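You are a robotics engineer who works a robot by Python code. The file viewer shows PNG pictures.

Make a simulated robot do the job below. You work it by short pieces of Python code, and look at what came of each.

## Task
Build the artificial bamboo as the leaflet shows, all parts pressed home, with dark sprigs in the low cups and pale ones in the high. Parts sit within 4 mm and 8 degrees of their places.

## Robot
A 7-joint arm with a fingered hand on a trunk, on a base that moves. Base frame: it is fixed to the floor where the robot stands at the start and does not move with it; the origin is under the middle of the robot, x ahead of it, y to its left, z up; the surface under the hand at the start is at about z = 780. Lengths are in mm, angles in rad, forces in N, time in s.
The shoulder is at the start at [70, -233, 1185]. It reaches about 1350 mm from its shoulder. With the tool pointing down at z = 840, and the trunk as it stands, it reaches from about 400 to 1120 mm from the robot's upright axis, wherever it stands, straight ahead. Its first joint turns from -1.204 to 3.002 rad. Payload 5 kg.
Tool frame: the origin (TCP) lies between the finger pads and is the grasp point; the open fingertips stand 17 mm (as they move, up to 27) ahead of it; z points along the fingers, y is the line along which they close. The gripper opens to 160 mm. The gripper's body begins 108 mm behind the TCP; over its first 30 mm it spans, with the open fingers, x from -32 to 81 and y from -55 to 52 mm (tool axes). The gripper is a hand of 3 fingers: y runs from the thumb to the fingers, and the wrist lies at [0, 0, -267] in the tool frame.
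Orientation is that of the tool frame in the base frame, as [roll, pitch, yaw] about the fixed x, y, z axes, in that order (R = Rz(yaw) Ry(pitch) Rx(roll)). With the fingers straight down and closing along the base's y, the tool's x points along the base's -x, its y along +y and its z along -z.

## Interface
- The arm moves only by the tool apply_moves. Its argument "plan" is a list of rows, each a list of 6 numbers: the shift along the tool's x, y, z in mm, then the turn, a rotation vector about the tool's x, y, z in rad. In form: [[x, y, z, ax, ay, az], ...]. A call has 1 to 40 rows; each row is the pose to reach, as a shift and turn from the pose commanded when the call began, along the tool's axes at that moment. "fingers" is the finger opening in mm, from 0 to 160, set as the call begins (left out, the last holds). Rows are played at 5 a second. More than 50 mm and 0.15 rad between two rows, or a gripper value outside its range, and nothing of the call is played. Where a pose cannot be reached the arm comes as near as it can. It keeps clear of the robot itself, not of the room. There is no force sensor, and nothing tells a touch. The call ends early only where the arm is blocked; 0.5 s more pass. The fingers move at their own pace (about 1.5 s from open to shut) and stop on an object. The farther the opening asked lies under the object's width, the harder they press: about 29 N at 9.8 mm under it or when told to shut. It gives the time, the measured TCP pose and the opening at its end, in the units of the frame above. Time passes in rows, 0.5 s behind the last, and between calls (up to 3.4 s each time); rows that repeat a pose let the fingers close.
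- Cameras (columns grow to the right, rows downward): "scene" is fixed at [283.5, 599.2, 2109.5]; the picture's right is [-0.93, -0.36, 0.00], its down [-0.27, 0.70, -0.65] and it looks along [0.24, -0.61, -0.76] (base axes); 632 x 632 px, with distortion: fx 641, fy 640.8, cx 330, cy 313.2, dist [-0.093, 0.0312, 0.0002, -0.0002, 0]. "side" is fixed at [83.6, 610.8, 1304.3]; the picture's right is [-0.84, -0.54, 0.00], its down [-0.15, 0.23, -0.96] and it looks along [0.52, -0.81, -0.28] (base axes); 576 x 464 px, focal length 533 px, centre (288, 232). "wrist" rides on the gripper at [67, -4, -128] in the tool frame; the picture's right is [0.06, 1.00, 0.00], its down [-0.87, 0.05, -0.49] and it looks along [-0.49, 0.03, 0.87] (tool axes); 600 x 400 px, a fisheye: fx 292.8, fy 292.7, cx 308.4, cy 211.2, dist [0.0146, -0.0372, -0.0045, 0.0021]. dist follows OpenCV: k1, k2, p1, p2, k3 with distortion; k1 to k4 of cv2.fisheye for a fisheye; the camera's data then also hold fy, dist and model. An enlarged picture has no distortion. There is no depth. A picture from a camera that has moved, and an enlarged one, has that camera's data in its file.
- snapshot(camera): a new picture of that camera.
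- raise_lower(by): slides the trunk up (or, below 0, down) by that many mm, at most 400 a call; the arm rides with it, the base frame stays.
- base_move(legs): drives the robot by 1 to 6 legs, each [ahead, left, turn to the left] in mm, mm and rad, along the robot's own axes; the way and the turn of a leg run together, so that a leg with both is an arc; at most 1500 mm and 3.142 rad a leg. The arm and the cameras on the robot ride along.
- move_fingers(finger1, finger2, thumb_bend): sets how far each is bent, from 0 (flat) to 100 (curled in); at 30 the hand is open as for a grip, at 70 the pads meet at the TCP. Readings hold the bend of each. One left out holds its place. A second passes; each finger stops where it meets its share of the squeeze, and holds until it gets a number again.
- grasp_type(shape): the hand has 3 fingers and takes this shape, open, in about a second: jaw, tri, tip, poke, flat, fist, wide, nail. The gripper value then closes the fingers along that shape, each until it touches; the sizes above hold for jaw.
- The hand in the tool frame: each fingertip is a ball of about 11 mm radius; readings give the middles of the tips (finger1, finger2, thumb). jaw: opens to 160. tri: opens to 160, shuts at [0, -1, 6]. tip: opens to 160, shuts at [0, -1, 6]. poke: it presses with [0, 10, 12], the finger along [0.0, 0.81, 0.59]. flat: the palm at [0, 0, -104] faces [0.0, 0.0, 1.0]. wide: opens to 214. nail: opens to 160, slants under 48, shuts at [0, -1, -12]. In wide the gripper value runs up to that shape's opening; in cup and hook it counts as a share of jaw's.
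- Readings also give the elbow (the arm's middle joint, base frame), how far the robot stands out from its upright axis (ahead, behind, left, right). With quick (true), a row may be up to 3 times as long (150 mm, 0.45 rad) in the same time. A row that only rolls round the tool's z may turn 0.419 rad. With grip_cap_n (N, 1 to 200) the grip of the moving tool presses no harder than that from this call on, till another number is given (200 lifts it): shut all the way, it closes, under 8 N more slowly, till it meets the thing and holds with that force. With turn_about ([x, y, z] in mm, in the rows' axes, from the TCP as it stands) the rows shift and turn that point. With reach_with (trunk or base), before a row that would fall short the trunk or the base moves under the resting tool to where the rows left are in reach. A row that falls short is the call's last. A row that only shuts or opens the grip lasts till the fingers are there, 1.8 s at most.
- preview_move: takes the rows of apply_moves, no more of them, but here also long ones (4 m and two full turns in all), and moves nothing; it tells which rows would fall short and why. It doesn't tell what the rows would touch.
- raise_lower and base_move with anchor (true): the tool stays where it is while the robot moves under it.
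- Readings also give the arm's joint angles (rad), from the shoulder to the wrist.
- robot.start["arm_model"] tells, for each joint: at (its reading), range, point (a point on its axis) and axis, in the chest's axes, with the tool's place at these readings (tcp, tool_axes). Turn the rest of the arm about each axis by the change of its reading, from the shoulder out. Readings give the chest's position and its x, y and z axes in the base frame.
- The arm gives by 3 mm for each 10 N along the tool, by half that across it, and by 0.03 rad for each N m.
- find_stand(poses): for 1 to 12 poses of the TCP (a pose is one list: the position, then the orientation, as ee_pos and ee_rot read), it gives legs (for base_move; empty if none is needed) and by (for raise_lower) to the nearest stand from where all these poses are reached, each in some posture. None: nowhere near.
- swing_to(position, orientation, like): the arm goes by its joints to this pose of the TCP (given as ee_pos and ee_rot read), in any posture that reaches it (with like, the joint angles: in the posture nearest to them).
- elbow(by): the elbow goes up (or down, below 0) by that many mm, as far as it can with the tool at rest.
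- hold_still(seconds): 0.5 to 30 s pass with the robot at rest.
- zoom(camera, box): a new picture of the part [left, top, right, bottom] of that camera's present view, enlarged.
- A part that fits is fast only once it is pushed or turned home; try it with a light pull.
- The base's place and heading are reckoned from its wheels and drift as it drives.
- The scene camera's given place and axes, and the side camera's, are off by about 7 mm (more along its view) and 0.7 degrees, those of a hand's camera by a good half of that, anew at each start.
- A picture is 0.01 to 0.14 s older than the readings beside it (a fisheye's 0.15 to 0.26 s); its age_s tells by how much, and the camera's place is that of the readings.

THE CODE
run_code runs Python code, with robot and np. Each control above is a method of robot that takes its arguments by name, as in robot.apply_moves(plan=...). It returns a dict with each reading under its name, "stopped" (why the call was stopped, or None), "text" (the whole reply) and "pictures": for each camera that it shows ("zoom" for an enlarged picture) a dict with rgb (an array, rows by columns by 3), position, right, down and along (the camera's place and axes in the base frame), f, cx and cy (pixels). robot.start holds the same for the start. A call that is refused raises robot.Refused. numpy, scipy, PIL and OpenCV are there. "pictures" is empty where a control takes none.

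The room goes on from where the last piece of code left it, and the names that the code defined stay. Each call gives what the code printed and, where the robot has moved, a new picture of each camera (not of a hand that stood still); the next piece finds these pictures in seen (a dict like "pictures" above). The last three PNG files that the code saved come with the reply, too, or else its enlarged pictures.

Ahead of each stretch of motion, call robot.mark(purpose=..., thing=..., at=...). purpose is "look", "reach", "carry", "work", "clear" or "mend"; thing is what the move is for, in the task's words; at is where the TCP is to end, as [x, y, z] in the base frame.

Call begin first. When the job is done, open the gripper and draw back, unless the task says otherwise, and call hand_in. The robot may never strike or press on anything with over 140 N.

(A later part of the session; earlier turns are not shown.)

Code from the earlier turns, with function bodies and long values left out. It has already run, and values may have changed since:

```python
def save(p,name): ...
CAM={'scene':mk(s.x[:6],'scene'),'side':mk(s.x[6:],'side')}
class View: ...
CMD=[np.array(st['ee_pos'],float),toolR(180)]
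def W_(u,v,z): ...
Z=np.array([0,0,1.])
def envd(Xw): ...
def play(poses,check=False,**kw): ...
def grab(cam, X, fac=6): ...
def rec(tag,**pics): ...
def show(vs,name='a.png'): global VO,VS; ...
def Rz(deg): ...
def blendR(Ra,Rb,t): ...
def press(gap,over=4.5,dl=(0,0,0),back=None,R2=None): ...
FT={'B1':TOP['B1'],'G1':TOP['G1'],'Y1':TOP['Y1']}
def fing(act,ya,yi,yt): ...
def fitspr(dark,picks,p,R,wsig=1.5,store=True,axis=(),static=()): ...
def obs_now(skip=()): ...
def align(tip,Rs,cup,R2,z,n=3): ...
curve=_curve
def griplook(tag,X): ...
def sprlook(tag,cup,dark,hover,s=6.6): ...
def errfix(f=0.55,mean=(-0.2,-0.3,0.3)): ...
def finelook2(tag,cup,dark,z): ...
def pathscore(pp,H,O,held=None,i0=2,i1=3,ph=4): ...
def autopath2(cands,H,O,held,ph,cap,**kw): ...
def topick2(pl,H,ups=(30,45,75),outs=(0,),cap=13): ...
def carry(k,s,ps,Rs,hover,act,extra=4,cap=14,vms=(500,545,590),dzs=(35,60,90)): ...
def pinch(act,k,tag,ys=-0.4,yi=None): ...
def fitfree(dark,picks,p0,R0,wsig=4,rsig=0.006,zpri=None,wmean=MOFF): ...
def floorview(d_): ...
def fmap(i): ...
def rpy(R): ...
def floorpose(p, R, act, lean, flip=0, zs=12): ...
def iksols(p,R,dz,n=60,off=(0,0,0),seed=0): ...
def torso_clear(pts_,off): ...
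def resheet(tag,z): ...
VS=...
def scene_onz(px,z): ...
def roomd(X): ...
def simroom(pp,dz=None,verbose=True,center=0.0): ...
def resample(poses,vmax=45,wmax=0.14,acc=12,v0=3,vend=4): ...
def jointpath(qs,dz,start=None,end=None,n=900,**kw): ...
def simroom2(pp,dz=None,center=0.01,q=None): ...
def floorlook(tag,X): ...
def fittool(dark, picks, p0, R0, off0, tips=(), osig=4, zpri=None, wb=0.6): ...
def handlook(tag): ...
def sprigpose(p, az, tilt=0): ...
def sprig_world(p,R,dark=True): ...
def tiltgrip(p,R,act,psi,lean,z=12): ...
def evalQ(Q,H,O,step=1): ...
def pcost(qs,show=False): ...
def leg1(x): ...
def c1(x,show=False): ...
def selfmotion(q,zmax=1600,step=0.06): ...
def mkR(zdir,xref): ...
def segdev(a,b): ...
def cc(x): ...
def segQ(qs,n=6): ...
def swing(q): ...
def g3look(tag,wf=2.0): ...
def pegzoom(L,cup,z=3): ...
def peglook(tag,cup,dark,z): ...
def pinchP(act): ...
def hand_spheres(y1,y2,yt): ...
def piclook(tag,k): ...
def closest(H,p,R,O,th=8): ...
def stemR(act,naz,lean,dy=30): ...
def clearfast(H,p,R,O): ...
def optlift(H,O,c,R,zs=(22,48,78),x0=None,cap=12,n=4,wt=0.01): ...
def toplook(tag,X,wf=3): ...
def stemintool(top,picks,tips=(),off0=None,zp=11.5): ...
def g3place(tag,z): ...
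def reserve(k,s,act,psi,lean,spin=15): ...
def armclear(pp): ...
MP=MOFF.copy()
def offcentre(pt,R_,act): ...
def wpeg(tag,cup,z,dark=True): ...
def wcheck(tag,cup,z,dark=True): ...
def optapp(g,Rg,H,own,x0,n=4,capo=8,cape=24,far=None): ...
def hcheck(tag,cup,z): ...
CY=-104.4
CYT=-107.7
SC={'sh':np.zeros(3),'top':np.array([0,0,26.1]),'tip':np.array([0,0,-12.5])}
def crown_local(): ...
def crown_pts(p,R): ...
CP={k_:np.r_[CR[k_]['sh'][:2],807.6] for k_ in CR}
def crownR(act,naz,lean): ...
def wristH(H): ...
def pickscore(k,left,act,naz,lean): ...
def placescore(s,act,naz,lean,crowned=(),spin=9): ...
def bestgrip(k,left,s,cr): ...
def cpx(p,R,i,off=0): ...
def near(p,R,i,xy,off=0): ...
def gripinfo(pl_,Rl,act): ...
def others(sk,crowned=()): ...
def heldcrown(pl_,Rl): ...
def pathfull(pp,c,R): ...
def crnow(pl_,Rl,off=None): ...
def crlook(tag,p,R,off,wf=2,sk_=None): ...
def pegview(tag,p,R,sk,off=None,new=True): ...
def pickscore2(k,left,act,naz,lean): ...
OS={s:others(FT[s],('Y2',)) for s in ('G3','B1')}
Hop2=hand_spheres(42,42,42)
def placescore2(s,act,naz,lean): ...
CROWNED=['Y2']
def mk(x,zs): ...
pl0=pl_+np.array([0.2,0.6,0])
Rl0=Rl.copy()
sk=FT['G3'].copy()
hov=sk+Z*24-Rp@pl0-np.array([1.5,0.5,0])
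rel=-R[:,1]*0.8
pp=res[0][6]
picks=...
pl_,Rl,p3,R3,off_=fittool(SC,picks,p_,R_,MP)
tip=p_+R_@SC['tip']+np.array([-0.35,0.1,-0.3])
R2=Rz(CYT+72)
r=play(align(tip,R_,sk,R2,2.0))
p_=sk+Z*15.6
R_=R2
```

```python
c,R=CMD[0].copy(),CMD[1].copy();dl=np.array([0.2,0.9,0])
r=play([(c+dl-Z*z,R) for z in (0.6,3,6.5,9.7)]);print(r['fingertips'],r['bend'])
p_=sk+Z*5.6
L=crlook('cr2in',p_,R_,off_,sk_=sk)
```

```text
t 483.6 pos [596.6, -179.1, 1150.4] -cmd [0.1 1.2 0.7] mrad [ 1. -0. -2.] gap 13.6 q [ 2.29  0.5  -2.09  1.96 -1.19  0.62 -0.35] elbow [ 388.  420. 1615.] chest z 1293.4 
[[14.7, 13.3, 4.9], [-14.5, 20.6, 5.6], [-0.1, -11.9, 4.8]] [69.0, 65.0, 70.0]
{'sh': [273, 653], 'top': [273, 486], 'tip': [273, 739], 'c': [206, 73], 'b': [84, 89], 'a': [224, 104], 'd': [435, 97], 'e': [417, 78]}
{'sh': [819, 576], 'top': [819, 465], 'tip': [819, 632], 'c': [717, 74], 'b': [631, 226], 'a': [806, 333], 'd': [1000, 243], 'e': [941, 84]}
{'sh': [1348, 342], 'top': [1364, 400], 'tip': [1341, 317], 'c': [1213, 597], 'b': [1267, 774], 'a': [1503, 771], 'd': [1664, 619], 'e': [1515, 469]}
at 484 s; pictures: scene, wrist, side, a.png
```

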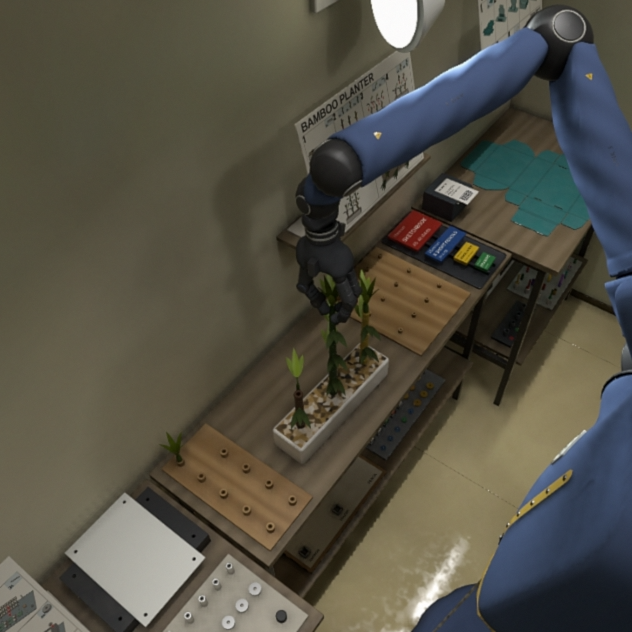

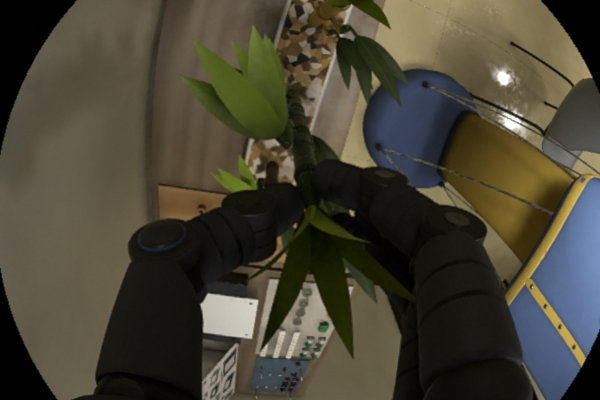

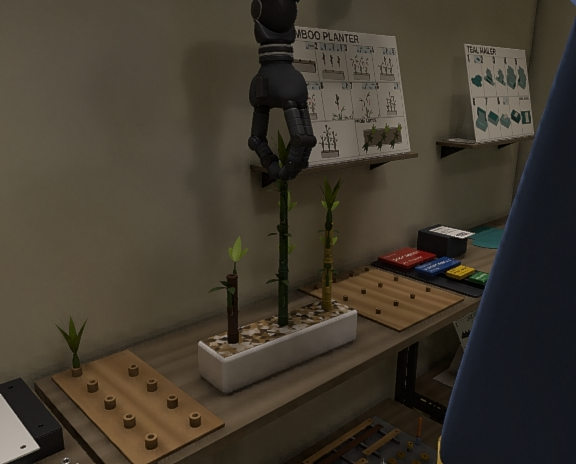

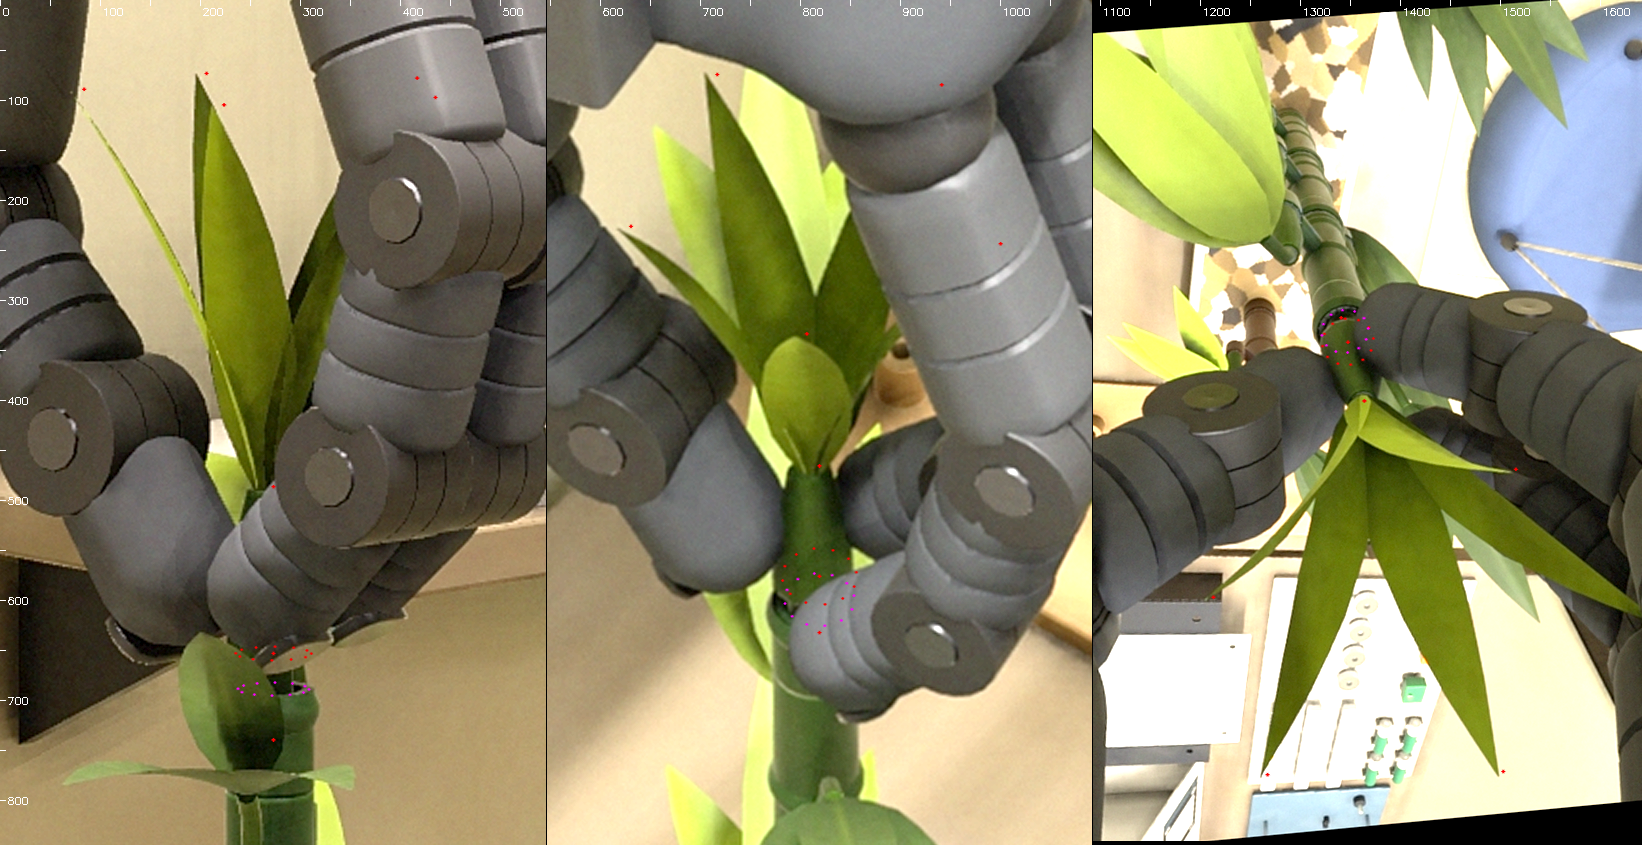

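```python
robot.mark(purpose='work',thing='second crown, pressed home on the green stem',at=[float(x) for x in CMD[0]-Z*5.6])
r=press(5.6,4.5,(-0.7,-0.3,0),back=1.6);print(r['fingertips'],r['bend'])
L=pegview('cr2pr',sk,R_,sk,off_);vs=list(VS)
L=crlook('cr2pr2',sk,R_,off_,sk_=sk);save(np.hstack([np.pad(v.img,((0,740-v.H),(0,0),(0,0))) for v in vs]),'b.png')
```

```text
t 485.7 pos [594.7, -179.9, 1146.3] -cmd [-1.1  0.7  0.6] mrad [-0.  2. -1.] gap 14.3 q [ 2.29  0.5  -2.1   1.97 -1.18  0.62 -0.34] elbow [ 387.  418. 1613.] chest z 1291.5 
[[14.3, 11.1, 5.3], [-14.5, 20.6, 5.6], [0.9, -14.1, 6.3]] [70.0, 65.0, 70.0]
{'sh': [273, 653], 'top': [273, 486], 'tip': [273, 739], 'c': [206, 72], 'b': [84, 89], 'a': [224, 106], 'd': [435, 98], 'e': [417, 77]}
{'sh': [819, 575], 'top': [819, 465], 'tip': [819, 631], 'c': [717, 74], 'b': [631, 227], 'a': [806, 334], 'd': [1000, 244], 'e': [941, 85]}
{'sh': [1350, 341], 'top': [1365, 400], 'tip': [1344, 317], 'c': [1207, 593], 'b': [1261, 771], 'a': [1497, 772], 'd': [1658, 621], 'e': [1506, 470]}
at 486 s; pictures: scene, wrist, side, a.png, b.png
```

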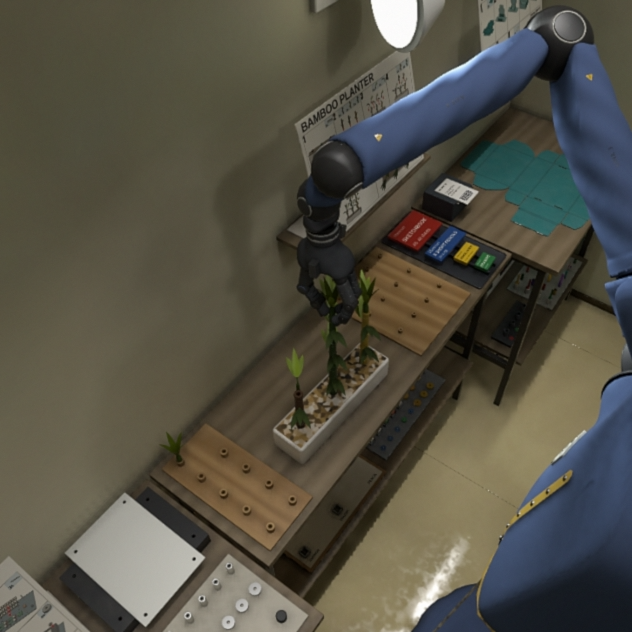

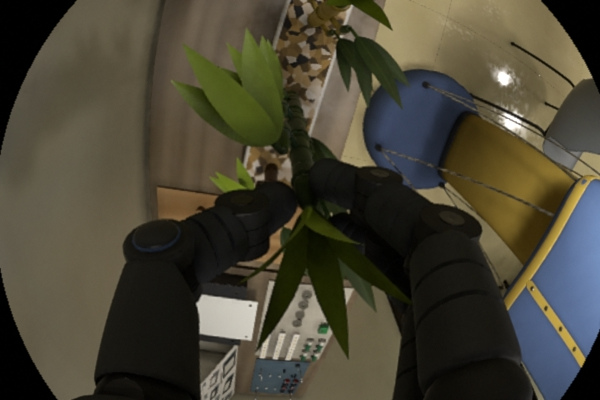

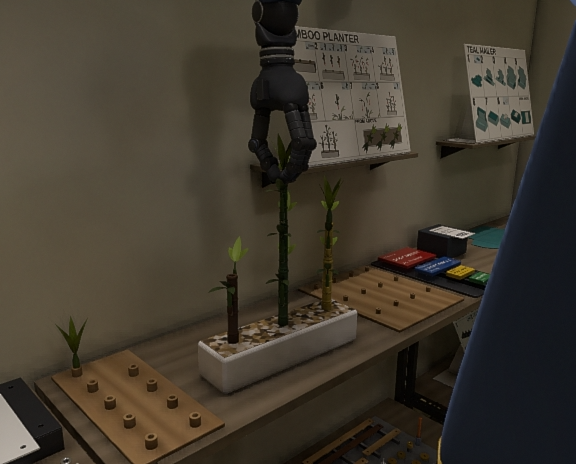

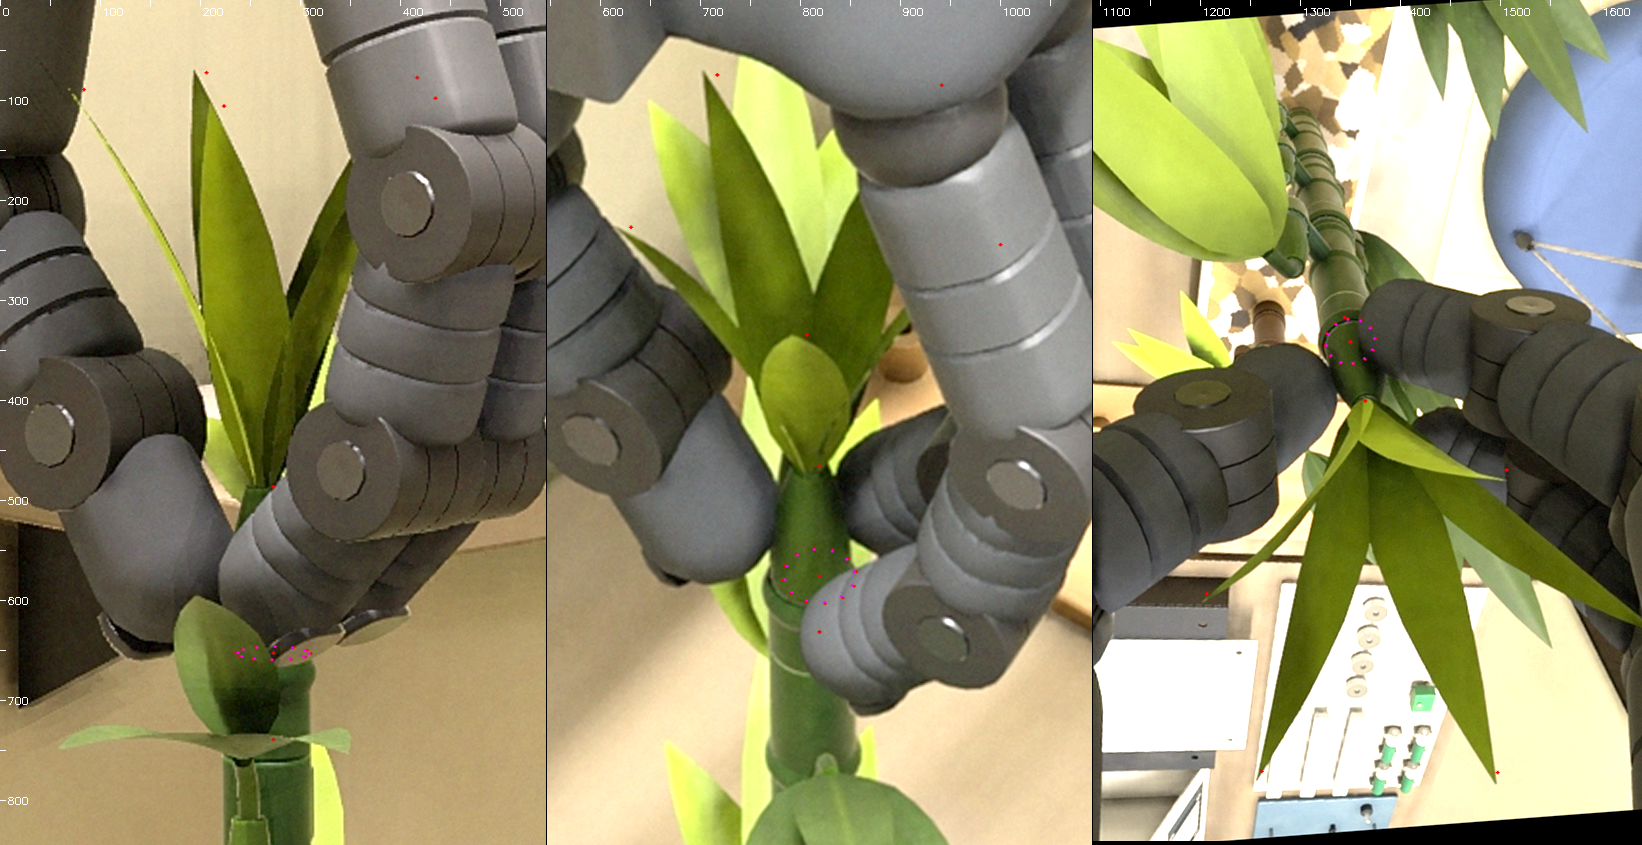

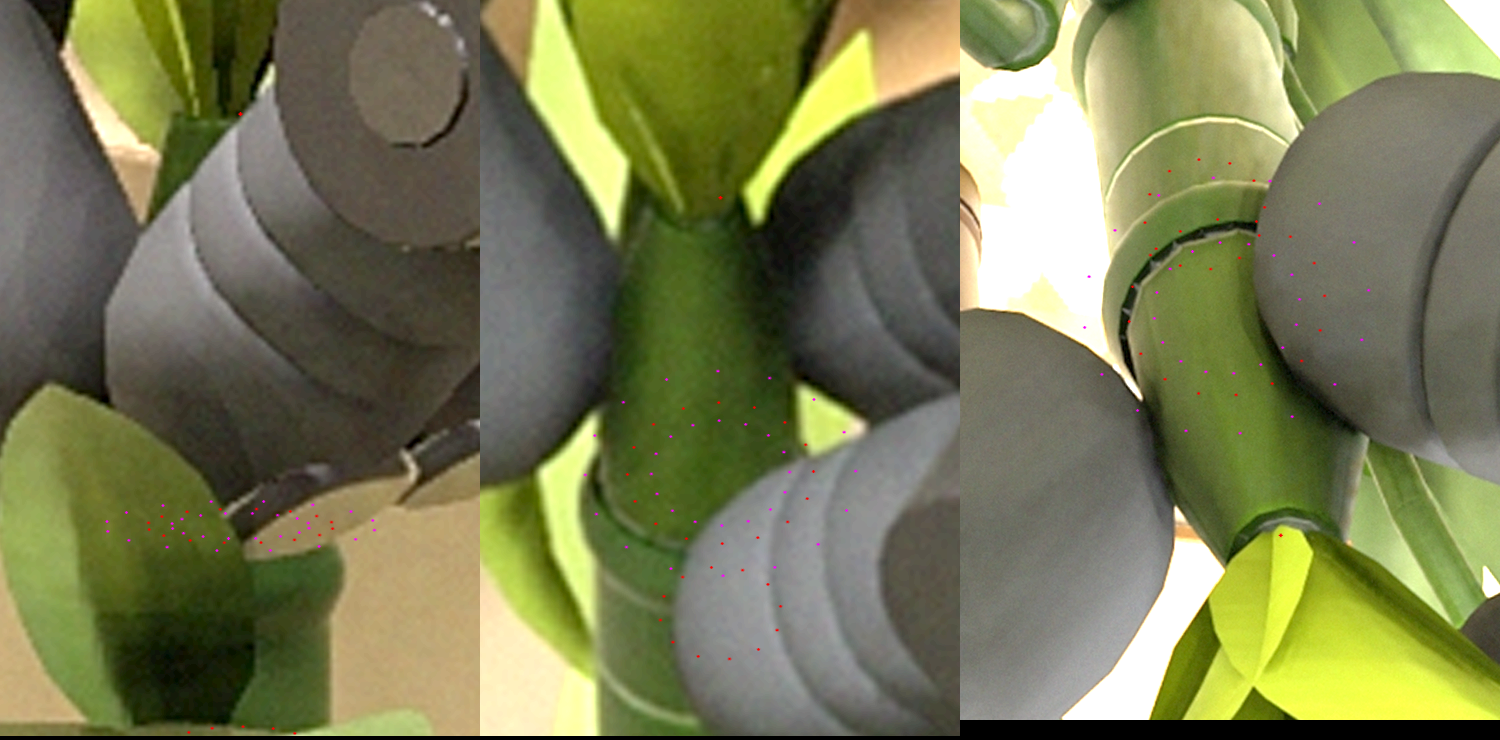

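```python
robot.mark(purpose='clear',thing='second crown on the green stem',at=[float(x) for x in CMD[0]])
r=fing(1,23,23,23)
L=crlook('cr2rel',sk,R_,off_,sk_=sk)
CROWNED.append('G3')
```

```text
tips [[15.9, 24.3, 6.0], [-15.6, 24.4, 5.9], [-0.4, -27.1, 4.1]] [63.0, 63.0, 62.0] 38.4 None
{'sh': [273, 653], 'top': [273, 486], 'tip': [273, 739], 'c': [206, 72], 'b': [84, 89], 'a': [224, 106], 'd': [435, 98], 'e': [417, 77]}
{'sh': [819, 575], 'top': [819, 465], 'tip': [819, 631], 'c': [717, 74], 'b': [631, 227], 'a': [806, 334], 'd': [1000, 244], 'e': [941, 85]}
{'sh': [1348, 341], 'top': [1364, 400], 'tip': [1341, 316], 'c': [1213, 597], 'b': [1266, 773], 'a': [1500, 771], 'd': [1661, 620], 'e': [1513, 472]}
at 487 s; pictures: scene, wrist, side, a.png
```

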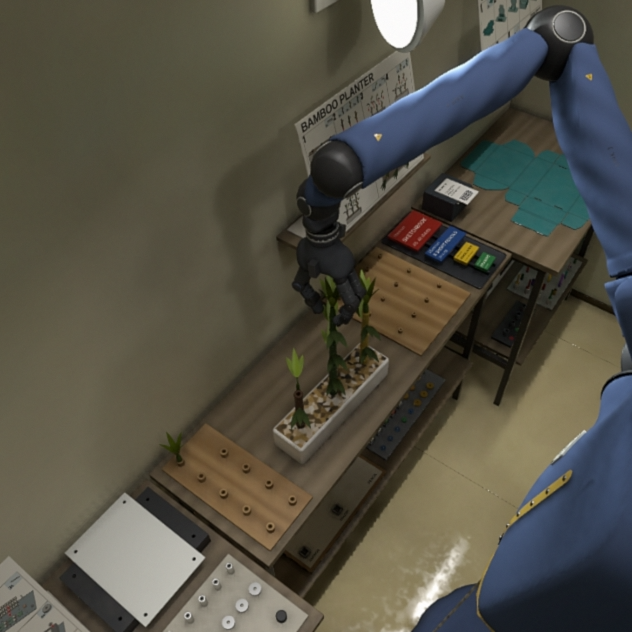

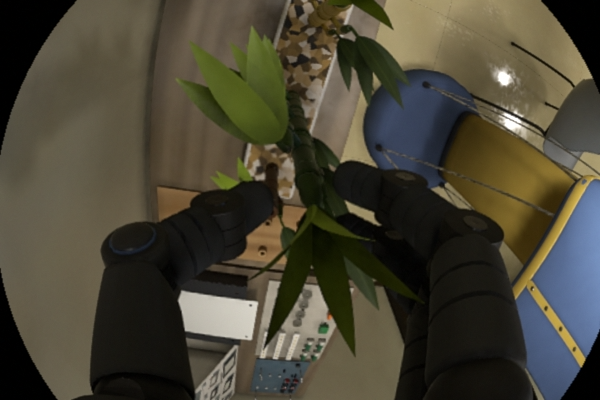

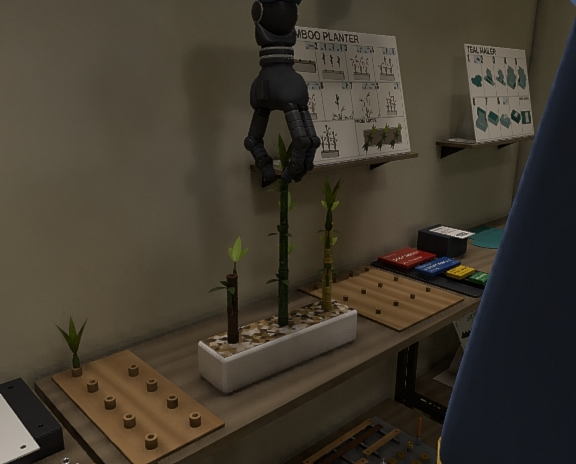

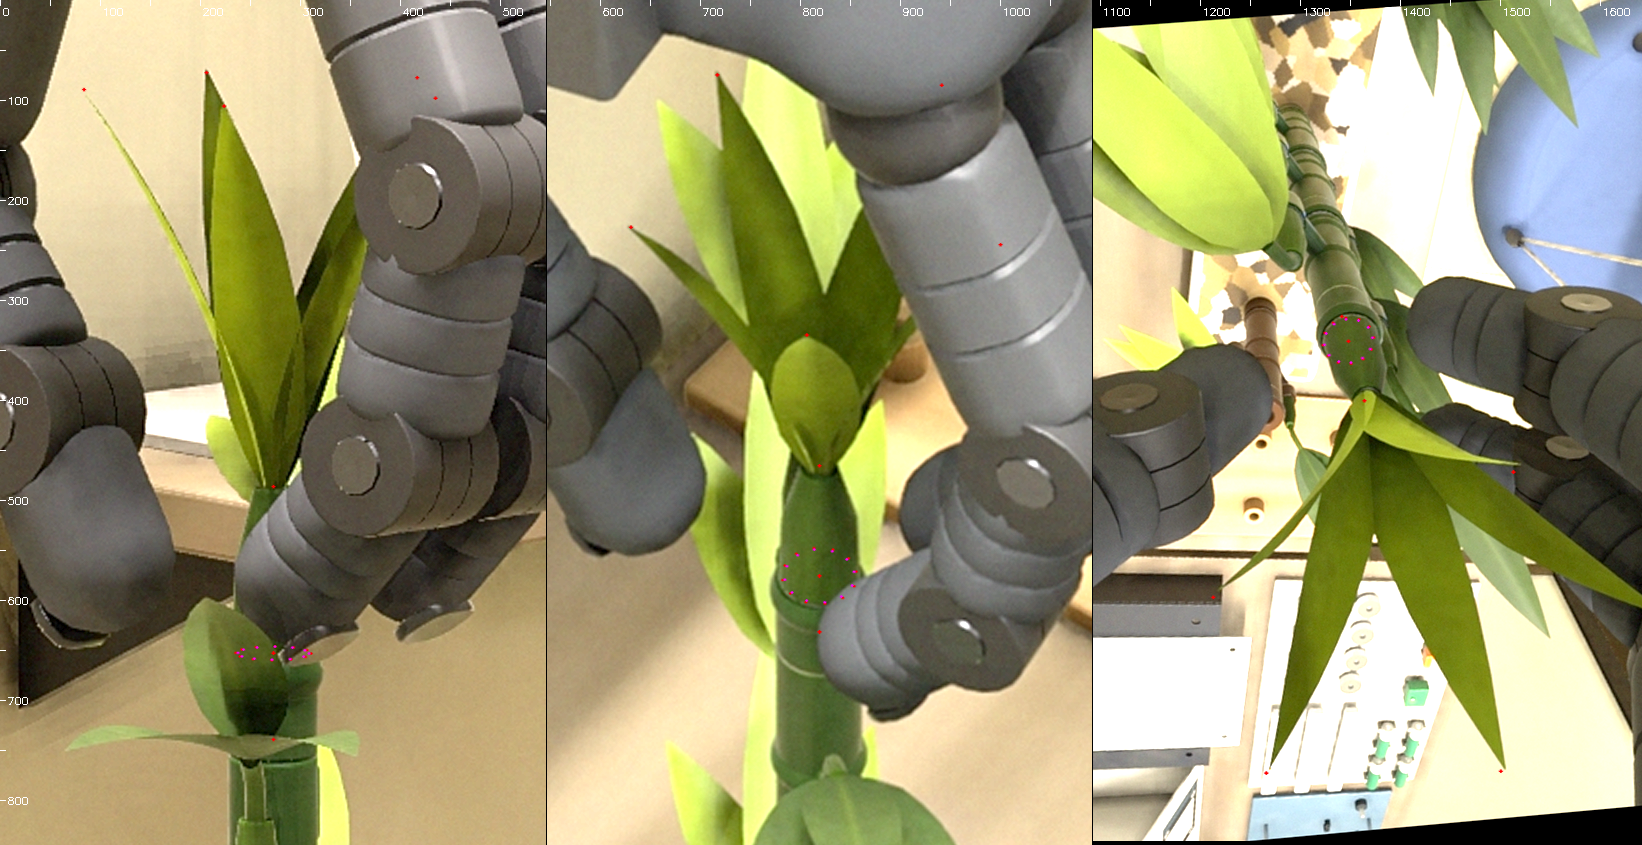

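```python
X=CP[1]+Z*42;L=rec('cr1m',side=grab('side',X),scene=grab('scene',X))
vs=[View(L['side'],CAM['side'],X,84,110,6.5,gain=3.3),View(L['scene'],CAM['scene'],X,84,110,6.5,gain=3.3)]
for v in vs: v.dots(np.array([CP[1]+Rz(CY)@SC[n] for n in SC if n!='tip']),(255,0,0),1.3);v.circ(CP[1],5.85,(255,0,0),n=12)
show(vs);print(cpx(CP[1],Rz(CY),0));print(cpx(CP[1],Rz(CY),1))
```

```text
{'sh': [273, 599], 'top': [273, 450], 'tip': [273, 675], 'c': [452, 61], 'b': [269, 11], 'a': [91, 64], 'd': [162, 150], 'e': [391, 148]}
{'sh': [819, 497], 'top': [819, 411], 'tip': [819, 541], 'c': [990, 124], 'b': [789, 39], 'a': [629, 172], 'd': [730, 344], 'e': [956, 314]}
at 487 s; pictures: a.png
```

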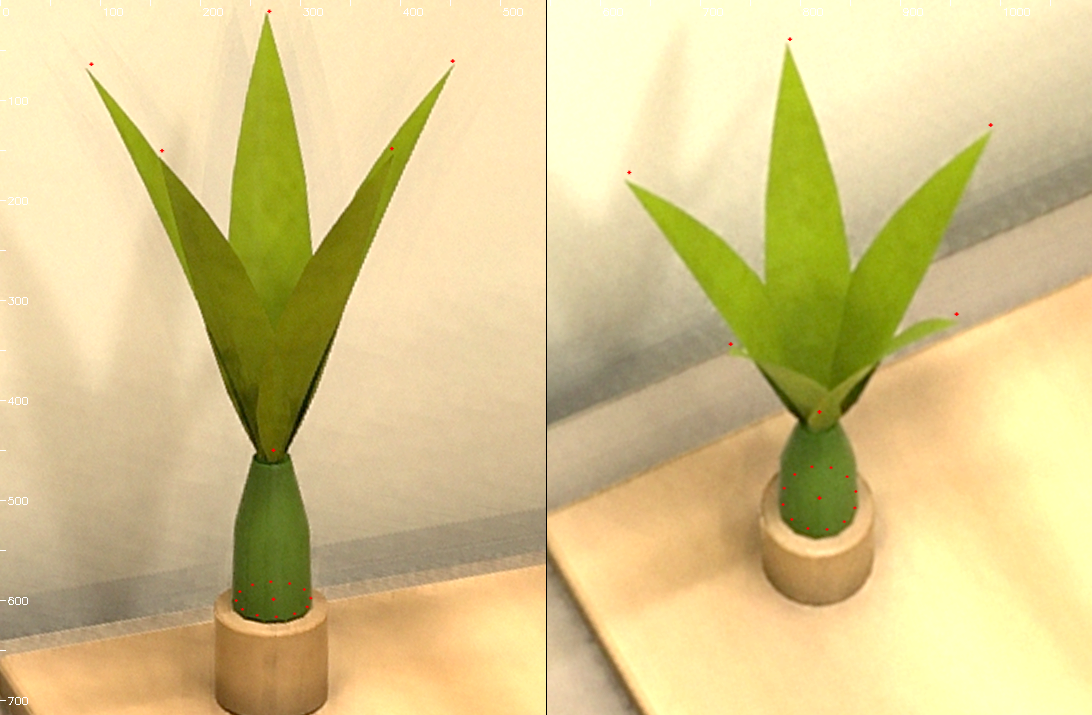

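```python
CP[1]=CP[1]+np.array([-0.7,1.1,0])
c,R=CMD[0].copy(),CMD[1].copy();cup=sk
Oall=np.vstack([obs_now()]+[crown_pts(FT[s],Rz(CYT)) for s in CROWNED]);Oc=np.vstack([Oall,crown_pts(CP[1],Rz(CY))])
OS['B1']=others(FT['B1'])
o_=sk-R@pl_-c;o_[2]=0;print(o_)
H=hand_spheres(45,45,46);act=1;Rg=crownR(1,127,9);ZP=11.5;g=CP[1]+Z*ZP-Rg@pinchP(act);gc=g-np.array([1.2,0,0.4])
print(np.round(pickscore2(1,(1,),1,127,9),1),[np.round(placescore2('B1',1,n,9),1) for n in (181,185,189)])
res=[]
for w1 in [(0,0,100),(0,12,70),(2,25,60),(0,6,95)]:
  for u1,v1,z1 in ((-110,660,1210),(-140,700,1180),(-160,720,1130),(-120,680,1170)):
    for r1 in (20,35):
        way=[(c+np.array(w1),R),(W_(u1,v1,z1),blendR(R,Rg,.6)),(gc+Z*135,Rg),(gc+Z*9,Rg)]
        pp=curve(way,rad=[r1,100,40],wmax=0.145,v0=5);F=pathfull(pp,c,R)
        a=[clearfast(H,p+o_,R_i,Oc) for p,R_i in F];e=min((envd(p+H[:,:3]@R_i.T)-H[:,3]).min() for p,R_i in F)
        m=min(x for x,(p,_) in zip(a,F) if np.linalg.norm(p-gc)>130)
        res.append((round(m,1),round(e,1),len(pp),w1,(u1,v1,z1),r1,pp,np.round(a).astype(int).tolist()))
res.sort(key=lambda b:-min(b[0],14)-min(b[1],25)*0.5+b[2]*0.5)
for b in res[:5]: print(b[:6])
print(res[0][7]);pp=res[0][6];mm,a,em,Q=armclear(pp);print(mm,a,em,Q[::4].round(2),Q[-1].round(2))
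print([round(float((envd(p+H[:,:3]@R_i.T)-H[:,3]).min())) for p,R_i in pp], (envd(gc+H[:,:3]@Rg.T)-H[:,3]).round())
```

```text
[ 1.05 -0.11  0.  ]
[1178.5    8.9   17.8   15.7] [array([ 11. ,   3.1, 155.9]), array([ 11.7,   1.7, 154.8]), array([ 11.4,   2. , 154. ])]
(np.float64(12.2), np.float64(19.0), 24, (2, 25, 60), (-160, 720, 1130), 20)
(np.float64(12.2), np.float64(19.0), 24, (2, 25, 60), (-160, 720, 1130), 35)
(np.float64(12.3), np.float64(19.0), 25, (2, 25, 60), (-140, 700, 1180), 35)
(np.float64(12.2), np.float64(19.0), 26, (2, 25, 60), (-120, 680, 1170), 20)
(np.float64(12.2), np.float64(19.0), 26, (2, 25, 60), (-120, 680, 1170), 35)
[12, 15, 20, 20, 17, 15, 16, 17, 16, 17, 21, 27, 40, 47, 55, 63, 63, 65, 67, 71, 75, 80, 83, 86, 92, 97, 107, 118, 134, 151, 155, 136, 119, 102, 84, 67, 50, 35, 22, 10, 9, 14, 19, 22, 22, 18, 16, 14]
0.2536695850826196 22.599209755405468 1.094016887179978e-12 [[ 2.3   0.49 -2.1   1.95 -1.18  0.63 -0.36]
 [ 2.32  0.44 -2.05  1.88 -1.21  0.7  -0.26]
 [ 2.16  0.32 -1.98  1.73 -1.16  0.59  0.28]
 [ 2.07  0.25 -1.95  1.64 -1.15  0.51  0.54]
 [ 1.89  0.07 -1.95  1.4  -1.1   0.38  0.86]
 [ 1.73 -0.03 -2.01  1.24 -1.03  0.27  0.96]] [ 1.68 -0.04 -2.03  1.22 -1.    0.24  0.95]
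[147, 158, 165, 162, 154, 141, 125, 110, 99, 92, 87, 83, 78, 68, 57, 45, 35, 25, 20, 19, 19, 19, 19, 19] [ 76.  78.  81.  80.  83.  85.  83.  82.  79.  75.  48.  50.  53.  52.  55.  57.  55.  54.  51.  47.  29.  28.  28.  24.  25.  24.  19.  26.  31.  35.  20.  28.  36.  31.  30.  26. 107.  92.]
at 487 s; pictures: none, as the robot has not moved
```

```python
robot.mark(purpose='reach',thing='third crown',at=[float(x) for x in gc])
r=play(pp,check=True,fingers=68);print(r['fingertips'],r['bend'])
L=crlook('cr1a',CP[1],Rz(CY),np.array([1.2,0,0]))
```

```text
t 492.0 pos [864.0, 85.5, 831.7] -cmd [-1.6  0.5  0.7] mrad [2. 2. 3.] gap 67.2 q [ 1.7  -0.03 -2.03  1.25 -1.    0.24  0.97] elbow [  97.  585. 1338.] chest z 1286.8 
[[14.5, 44.2, 5.8], [-15.2, 44.0, 6.1], [0.1, -44.8, 5.1]] [53.0, 53.0, 53.0]
{'sh': [273, 629], 'top': [273, 480], 'tip': [273, 706], 'c': [453, 90], 'b': [269, 40], 'a': [90, 93], 'd': [161, 180], 'e': [392, 178]}
{'sh': [819, 542], 'top': [819, 456], 'tip': [819, 586], 'c': [991, 168], 'b': [789, 82], 'a': [628, 216], 'd': [730, 388], 'e': [957, 358]}
{'sh': [1343, 320], 'top': [1360, 385], 'tip': [1336, 293], 'c': [1200, 627], 'b': [1294, 770], 'a': [1526, 743], 'd': [1655, 589], 'e': [1461, 477]}
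at 492 s; pictures: scene, wrist, side, a.png
```

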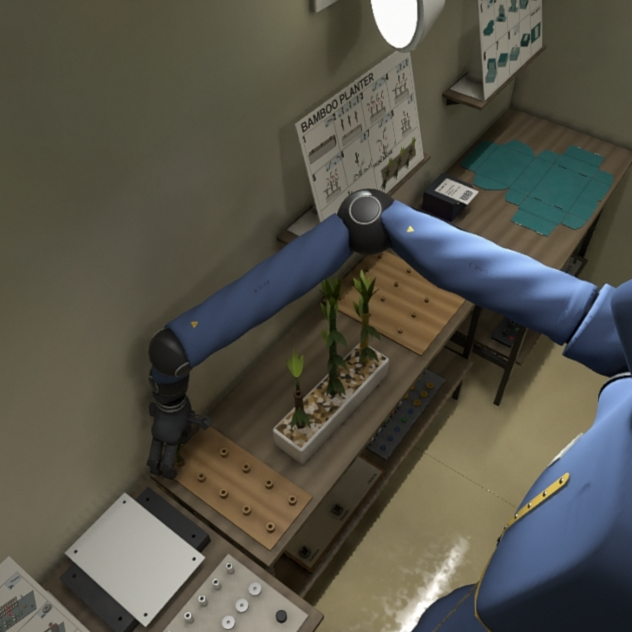

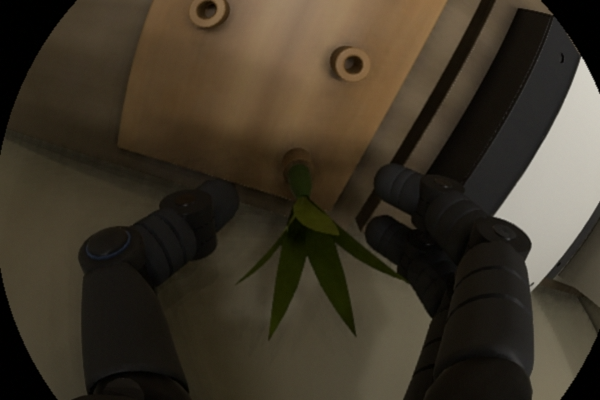

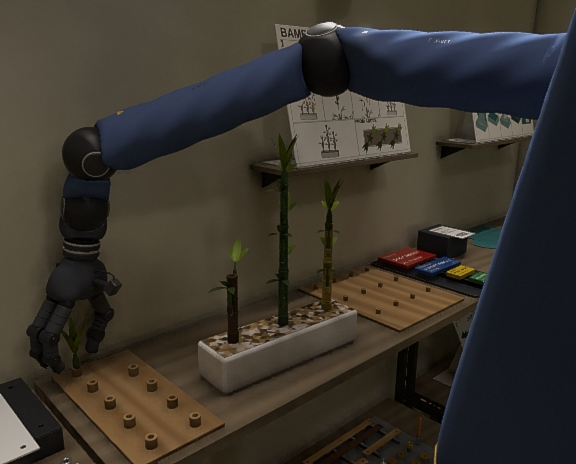

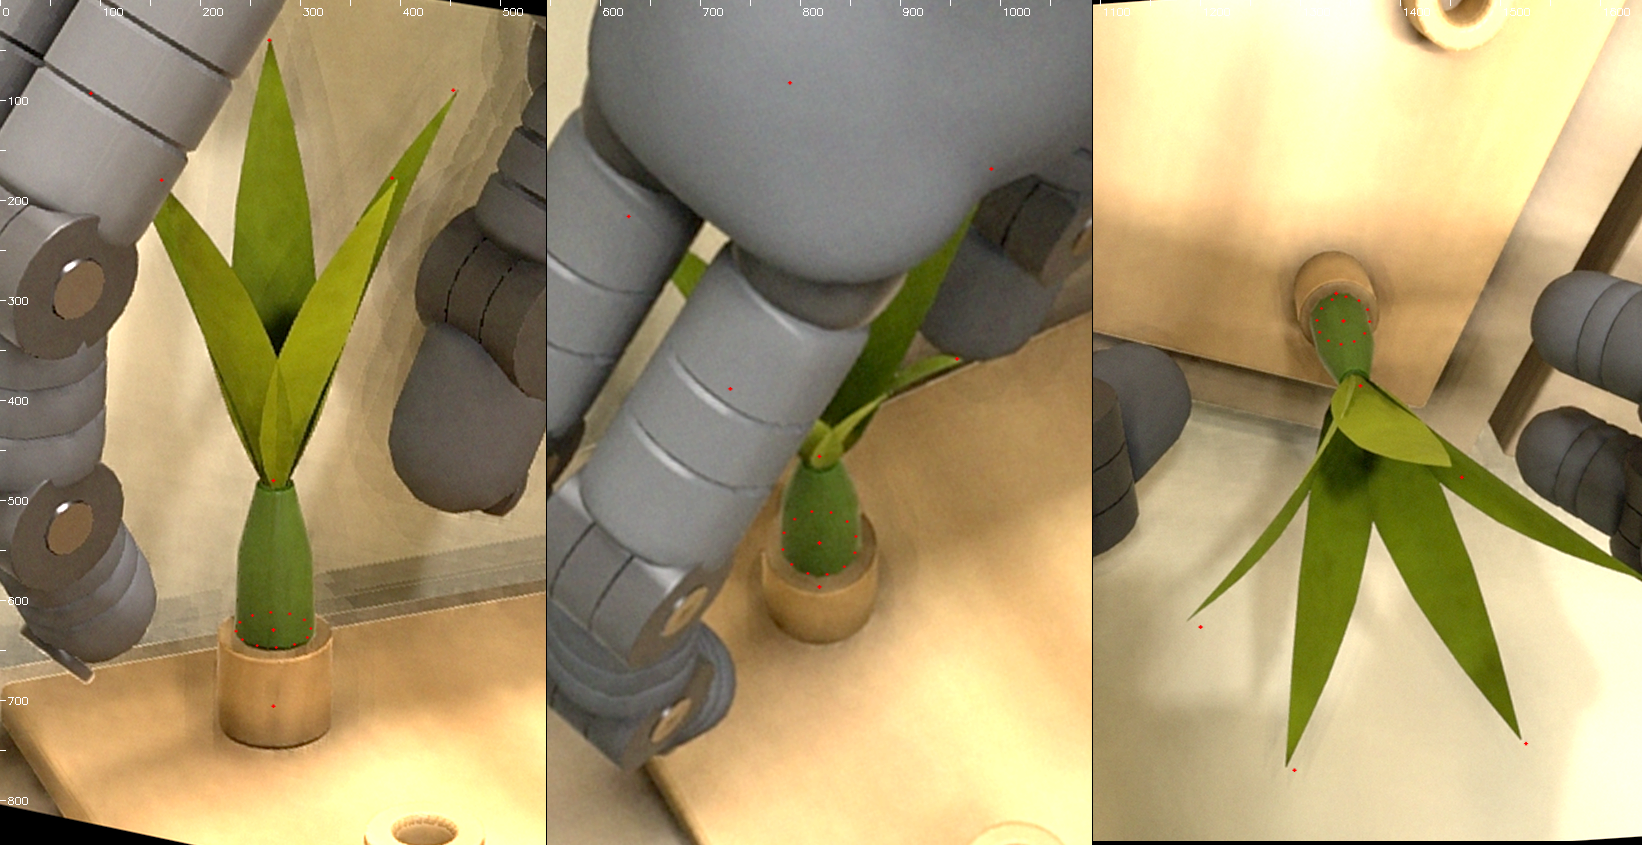

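```python
picks=dict(top=[(276,486),(821,461),(1355,377)],sh=[(275,631),(1341,317)],c=[(457,91),(1187,621)],e=[(398,179),(960,360),(1451,467)],b=[(270,40),(1286,768)],a=[(1522,741)])
pl_,Rl,p_,R_,off_=fittool(SC,picks,CP[1],Rz(CY),np.array([1.2,0,0]),zpri=([0,0,0],807.5,0.4))
pt=pl_+Rl@[0,0,11.7];want=pinchP(1)+np.array([0.45,0.8,0]);d=pt-want;print('pt',pt.round(1),'shift',d.round(1),'world',(CMD[1]@d).round(1))
Oo=crown_pts(pl_-d,Rl);cup=np.zeros(3)
for s in (0,8,14): print(s,closest(hand_spheres(13.5,21,11.5),np.zeros(3),np.eye(3),crown_pts(pl_-d,Rl@Rz(s))[5:],6))
```

```text
res [-0.6 -1.3  0.1 -0.5  0.5  1.7 -0.3  0.4 -0.6 -1.5 -0.2  0.4 -0.1  0.1 -0.4  0.2  0.8 -0.1 -0.1  0.2  0.7  0.6  0.2 -0.2  0.1 -0.1  0.2] hand offset [ 2.   1.2 -0.5] 
   world [860.5  84.7 807.6] axis [-0.   -0.01  1.  ] sd [0.7 0.6 0.7] 
   in tool [ 8.1 -4.2 22.5] axis [-0.11  0.12 -0.99]
pt [ 6.9 -2.8 11. ] shift [ 0.6 -3.3  8.3] world [ 0.6 -2.2 -8.6]
0 [(7, -1.4, [6.0, 37.0, -69.0], 0.4)]
8 [(7, -1.9, [10.0, 36.0, -70.0], 0.4), (8, 5.6, [10.0, 36.0, -70.0], 0.4)]
14 [(7, -1.0, [13.0, 34.0, -70.0], 0.4), (8, 5.4, [13.0, 34.0, -70.0], 0.4)]
at 492 s; pictures: none, as the robot has not moved
```

```python
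out=[];Hp=hand_spheres(13.5,21,11.5);H22=hand_spheres(22,22,23);want=pinchP(1)+np.array([0.2,0.4,0])
for naz in range(112,152,3):
  for lean in (0,3,6,9):
      Rg_=crownR(1,naz,lean);g_=p_+Z*12-Rg_@want
      own=[clearfast(Hp,g_,Rg_,crown_pts(p_,Rz(CY+s))[crown_pts(p_,Rz(CY+s))[:,2]>850]) for s in (0,8)]
      e=(envd(g_+H22[:,:3]@Rg_.T)-H22[:,3]).min()
      Rp_=Rz(CYT+72-1-CY-8)@Rg_;g2=FT['B1']+Z*12-Rp_@want
      a=min(clearfast(Hp,g2+Z*z,Rp_,OS['B1']) for z in (-2,15,35));b=min(clearfast(Hop2,g2+Z*z,Rp_,OS['B1']) for z in (0,20,40,60))
      out.append((round(min(min(own)+5,a,b+3,e-8),1),naz,lean,np.round(own,1).tolist(),round(e,1),round(a,1),round(b,1)))
out.sort(key=lambda o:-o[0])
for o in out[:16]: print(o)
```

```text
(np.float64(5.0), 118, 6, [-0.0, 2.3], np.float64(20.6), np.float64(6.7), np.float64(3.9))
(np.float64(4.5), 121, 6, [-0.5, 1.3], np.float64(18.8), np.float64(10.1), np.float64(4.2))
(np.float64(4.4), 130, 6, [-0.5, -0.6], np.float64(13.6), np.float64(10.2), np.float64(5.2))
(np.float64(4.3), 136, 9, [1.7, -0.7], np.float64(12.8), np.float64(8.4), np.float64(6.8))
(np.float64(4.2), 124, 6, [-0.8, 0.4], np.float64(17.1), np.float64(10.6), np.float64(4.0))
(np.float64(4.2), 127, 6, [-0.8, -0.2], np.float64(15.3), np.float64(10.3), np.float64(4.4))
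(np.float64(3.9), 133, 6, [-0.0, -0.8], np.float64(11.9), np.float64(10.2), np.float64(6.4))
(np.float64(3.8), 115, 9, [-1.2, 0.8], np.float64(27.9), np.float64(4.2), np.float64(3.6))
(np.float64(3.7), 133, 9, [0.6, -1.3], np.float64(15.7), np.float64(10.4), np.float64(8.3))
(np.float64(3.6), 115, 3, [3.3, 6.5], np.float64(11.6), np.float64(3.7), np.float64(2.0))
(np.float64(3.6), 124, 9, [-1.4, -1.3], np.float64(21.7), np.float64(11.9), np.float64(6.1))
(np.float64(3.5), 115, 6, [0.7, 3.4], np.float64(22.5), np.float64(3.5), np.float64(3.2))
(np.float64(3.5), 118, 9, [-1.5, -0.1], np.float64(25.9), np.float64(7.9), np.float64(6.0))
(np.float64(3.4), 121, 9, [-1.6, -0.8], np.float64(23.8), np.float64(11.2), np.float64(6.2))
(np.float64(3.4), 127, 9, [-0.9, -1.6], np.float64(19.7), np.float64(11.7), np.float64(6.4))
(np.float64(3.4), 130, 9, [-0.3, -1.6], np.float64(17.7), np.float64(11.7), np.float64(7.2))
at 492 s; pictures: none, as the robot has not moved
```

```python
c,R=CMD[0].copy(),CMD[1].copy()
Rg=crownR(1,121,6);ptw=c+R@pt
want=pinchP(1)+np.array([0.35,0.6,0]);pp=[]
for a,b in [(.4,.35),(.85,.8),(1,1)]:
    Ri=blendR(R,Rg,a);pw=(c+R@want)*(1-b)+ptw*b;pp.append((pw-Ri@want,Ri))
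o2=p_+Z*11.7-ptw;Oo=crown_pts(p_,Rz(CY))
print(o2,[[round(float(clearfast(hand_spheres(y,y,y+1),p+o2,R_i,Oo)),1) for y in (44,30,22)] for p,R_i in pp],[round(float((envd(p+o2+hand_spheres(40,40,41)[:,:3]@R_i.T)-H[:,3]).min())) for p,R_i in pp],armclear(pp)[:3])
r=play(pp,fingers=22);print(r['fingertips'],r['bend'])
L=crlook('cr1b',p_,Rz(CY),off_)
```

```text
[0.41 1.75 0.15] [[13.2, 8.2, 4.7], [11.8, 7.0, 3.6], [10.7, 6.7, 3.4]] [20, 19, 19] (np.float64(0.3323420073577087), np.float64(15.949948690247425), np.float64(6.857885129575712e-13))
t 493.1 pos [865.7, 84.6, 821.8] -cmd [-0.4  2.2 -0.4] mrad [-2.  1. -4.] gap 25.3 q [ 1.68 -0.06 -2.03  1.19 -1.06  0.26  1.05] elbow [  78.  584. 1333.] chest z 1286.8 
[[15.1, 23.8, 6.0], [-15.4, 22.8, 6.3], [-0.1, -23.4, 3.7]] [64.0, 64.0, 64.0]
{'sh': [273, 629], 'top': [273, 480], 'tip': [273, 706], 'c': [453, 90], 'b': [269, 40], 'a': [90, 93], 'd': [161, 180], 'e': [392, 178]}
{'sh': [819, 542], 'top': [819, 456], 'tip': [819, 586], 'c': [991, 168], 'b': [789, 82], 'a': [628, 216], 'd': [730, 389], 'e': [957, 358]}
{'sh': [1340, 323], 'top': [1354, 385], 'tip': [1334, 297], 'c': [1164, 647], 'b': [1297, 783], 'a': [1539, 742], 'd': [1654, 574], 'e': [1413, 470]}
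at 493 s; pictures: scene, wrist, side, a.png
```

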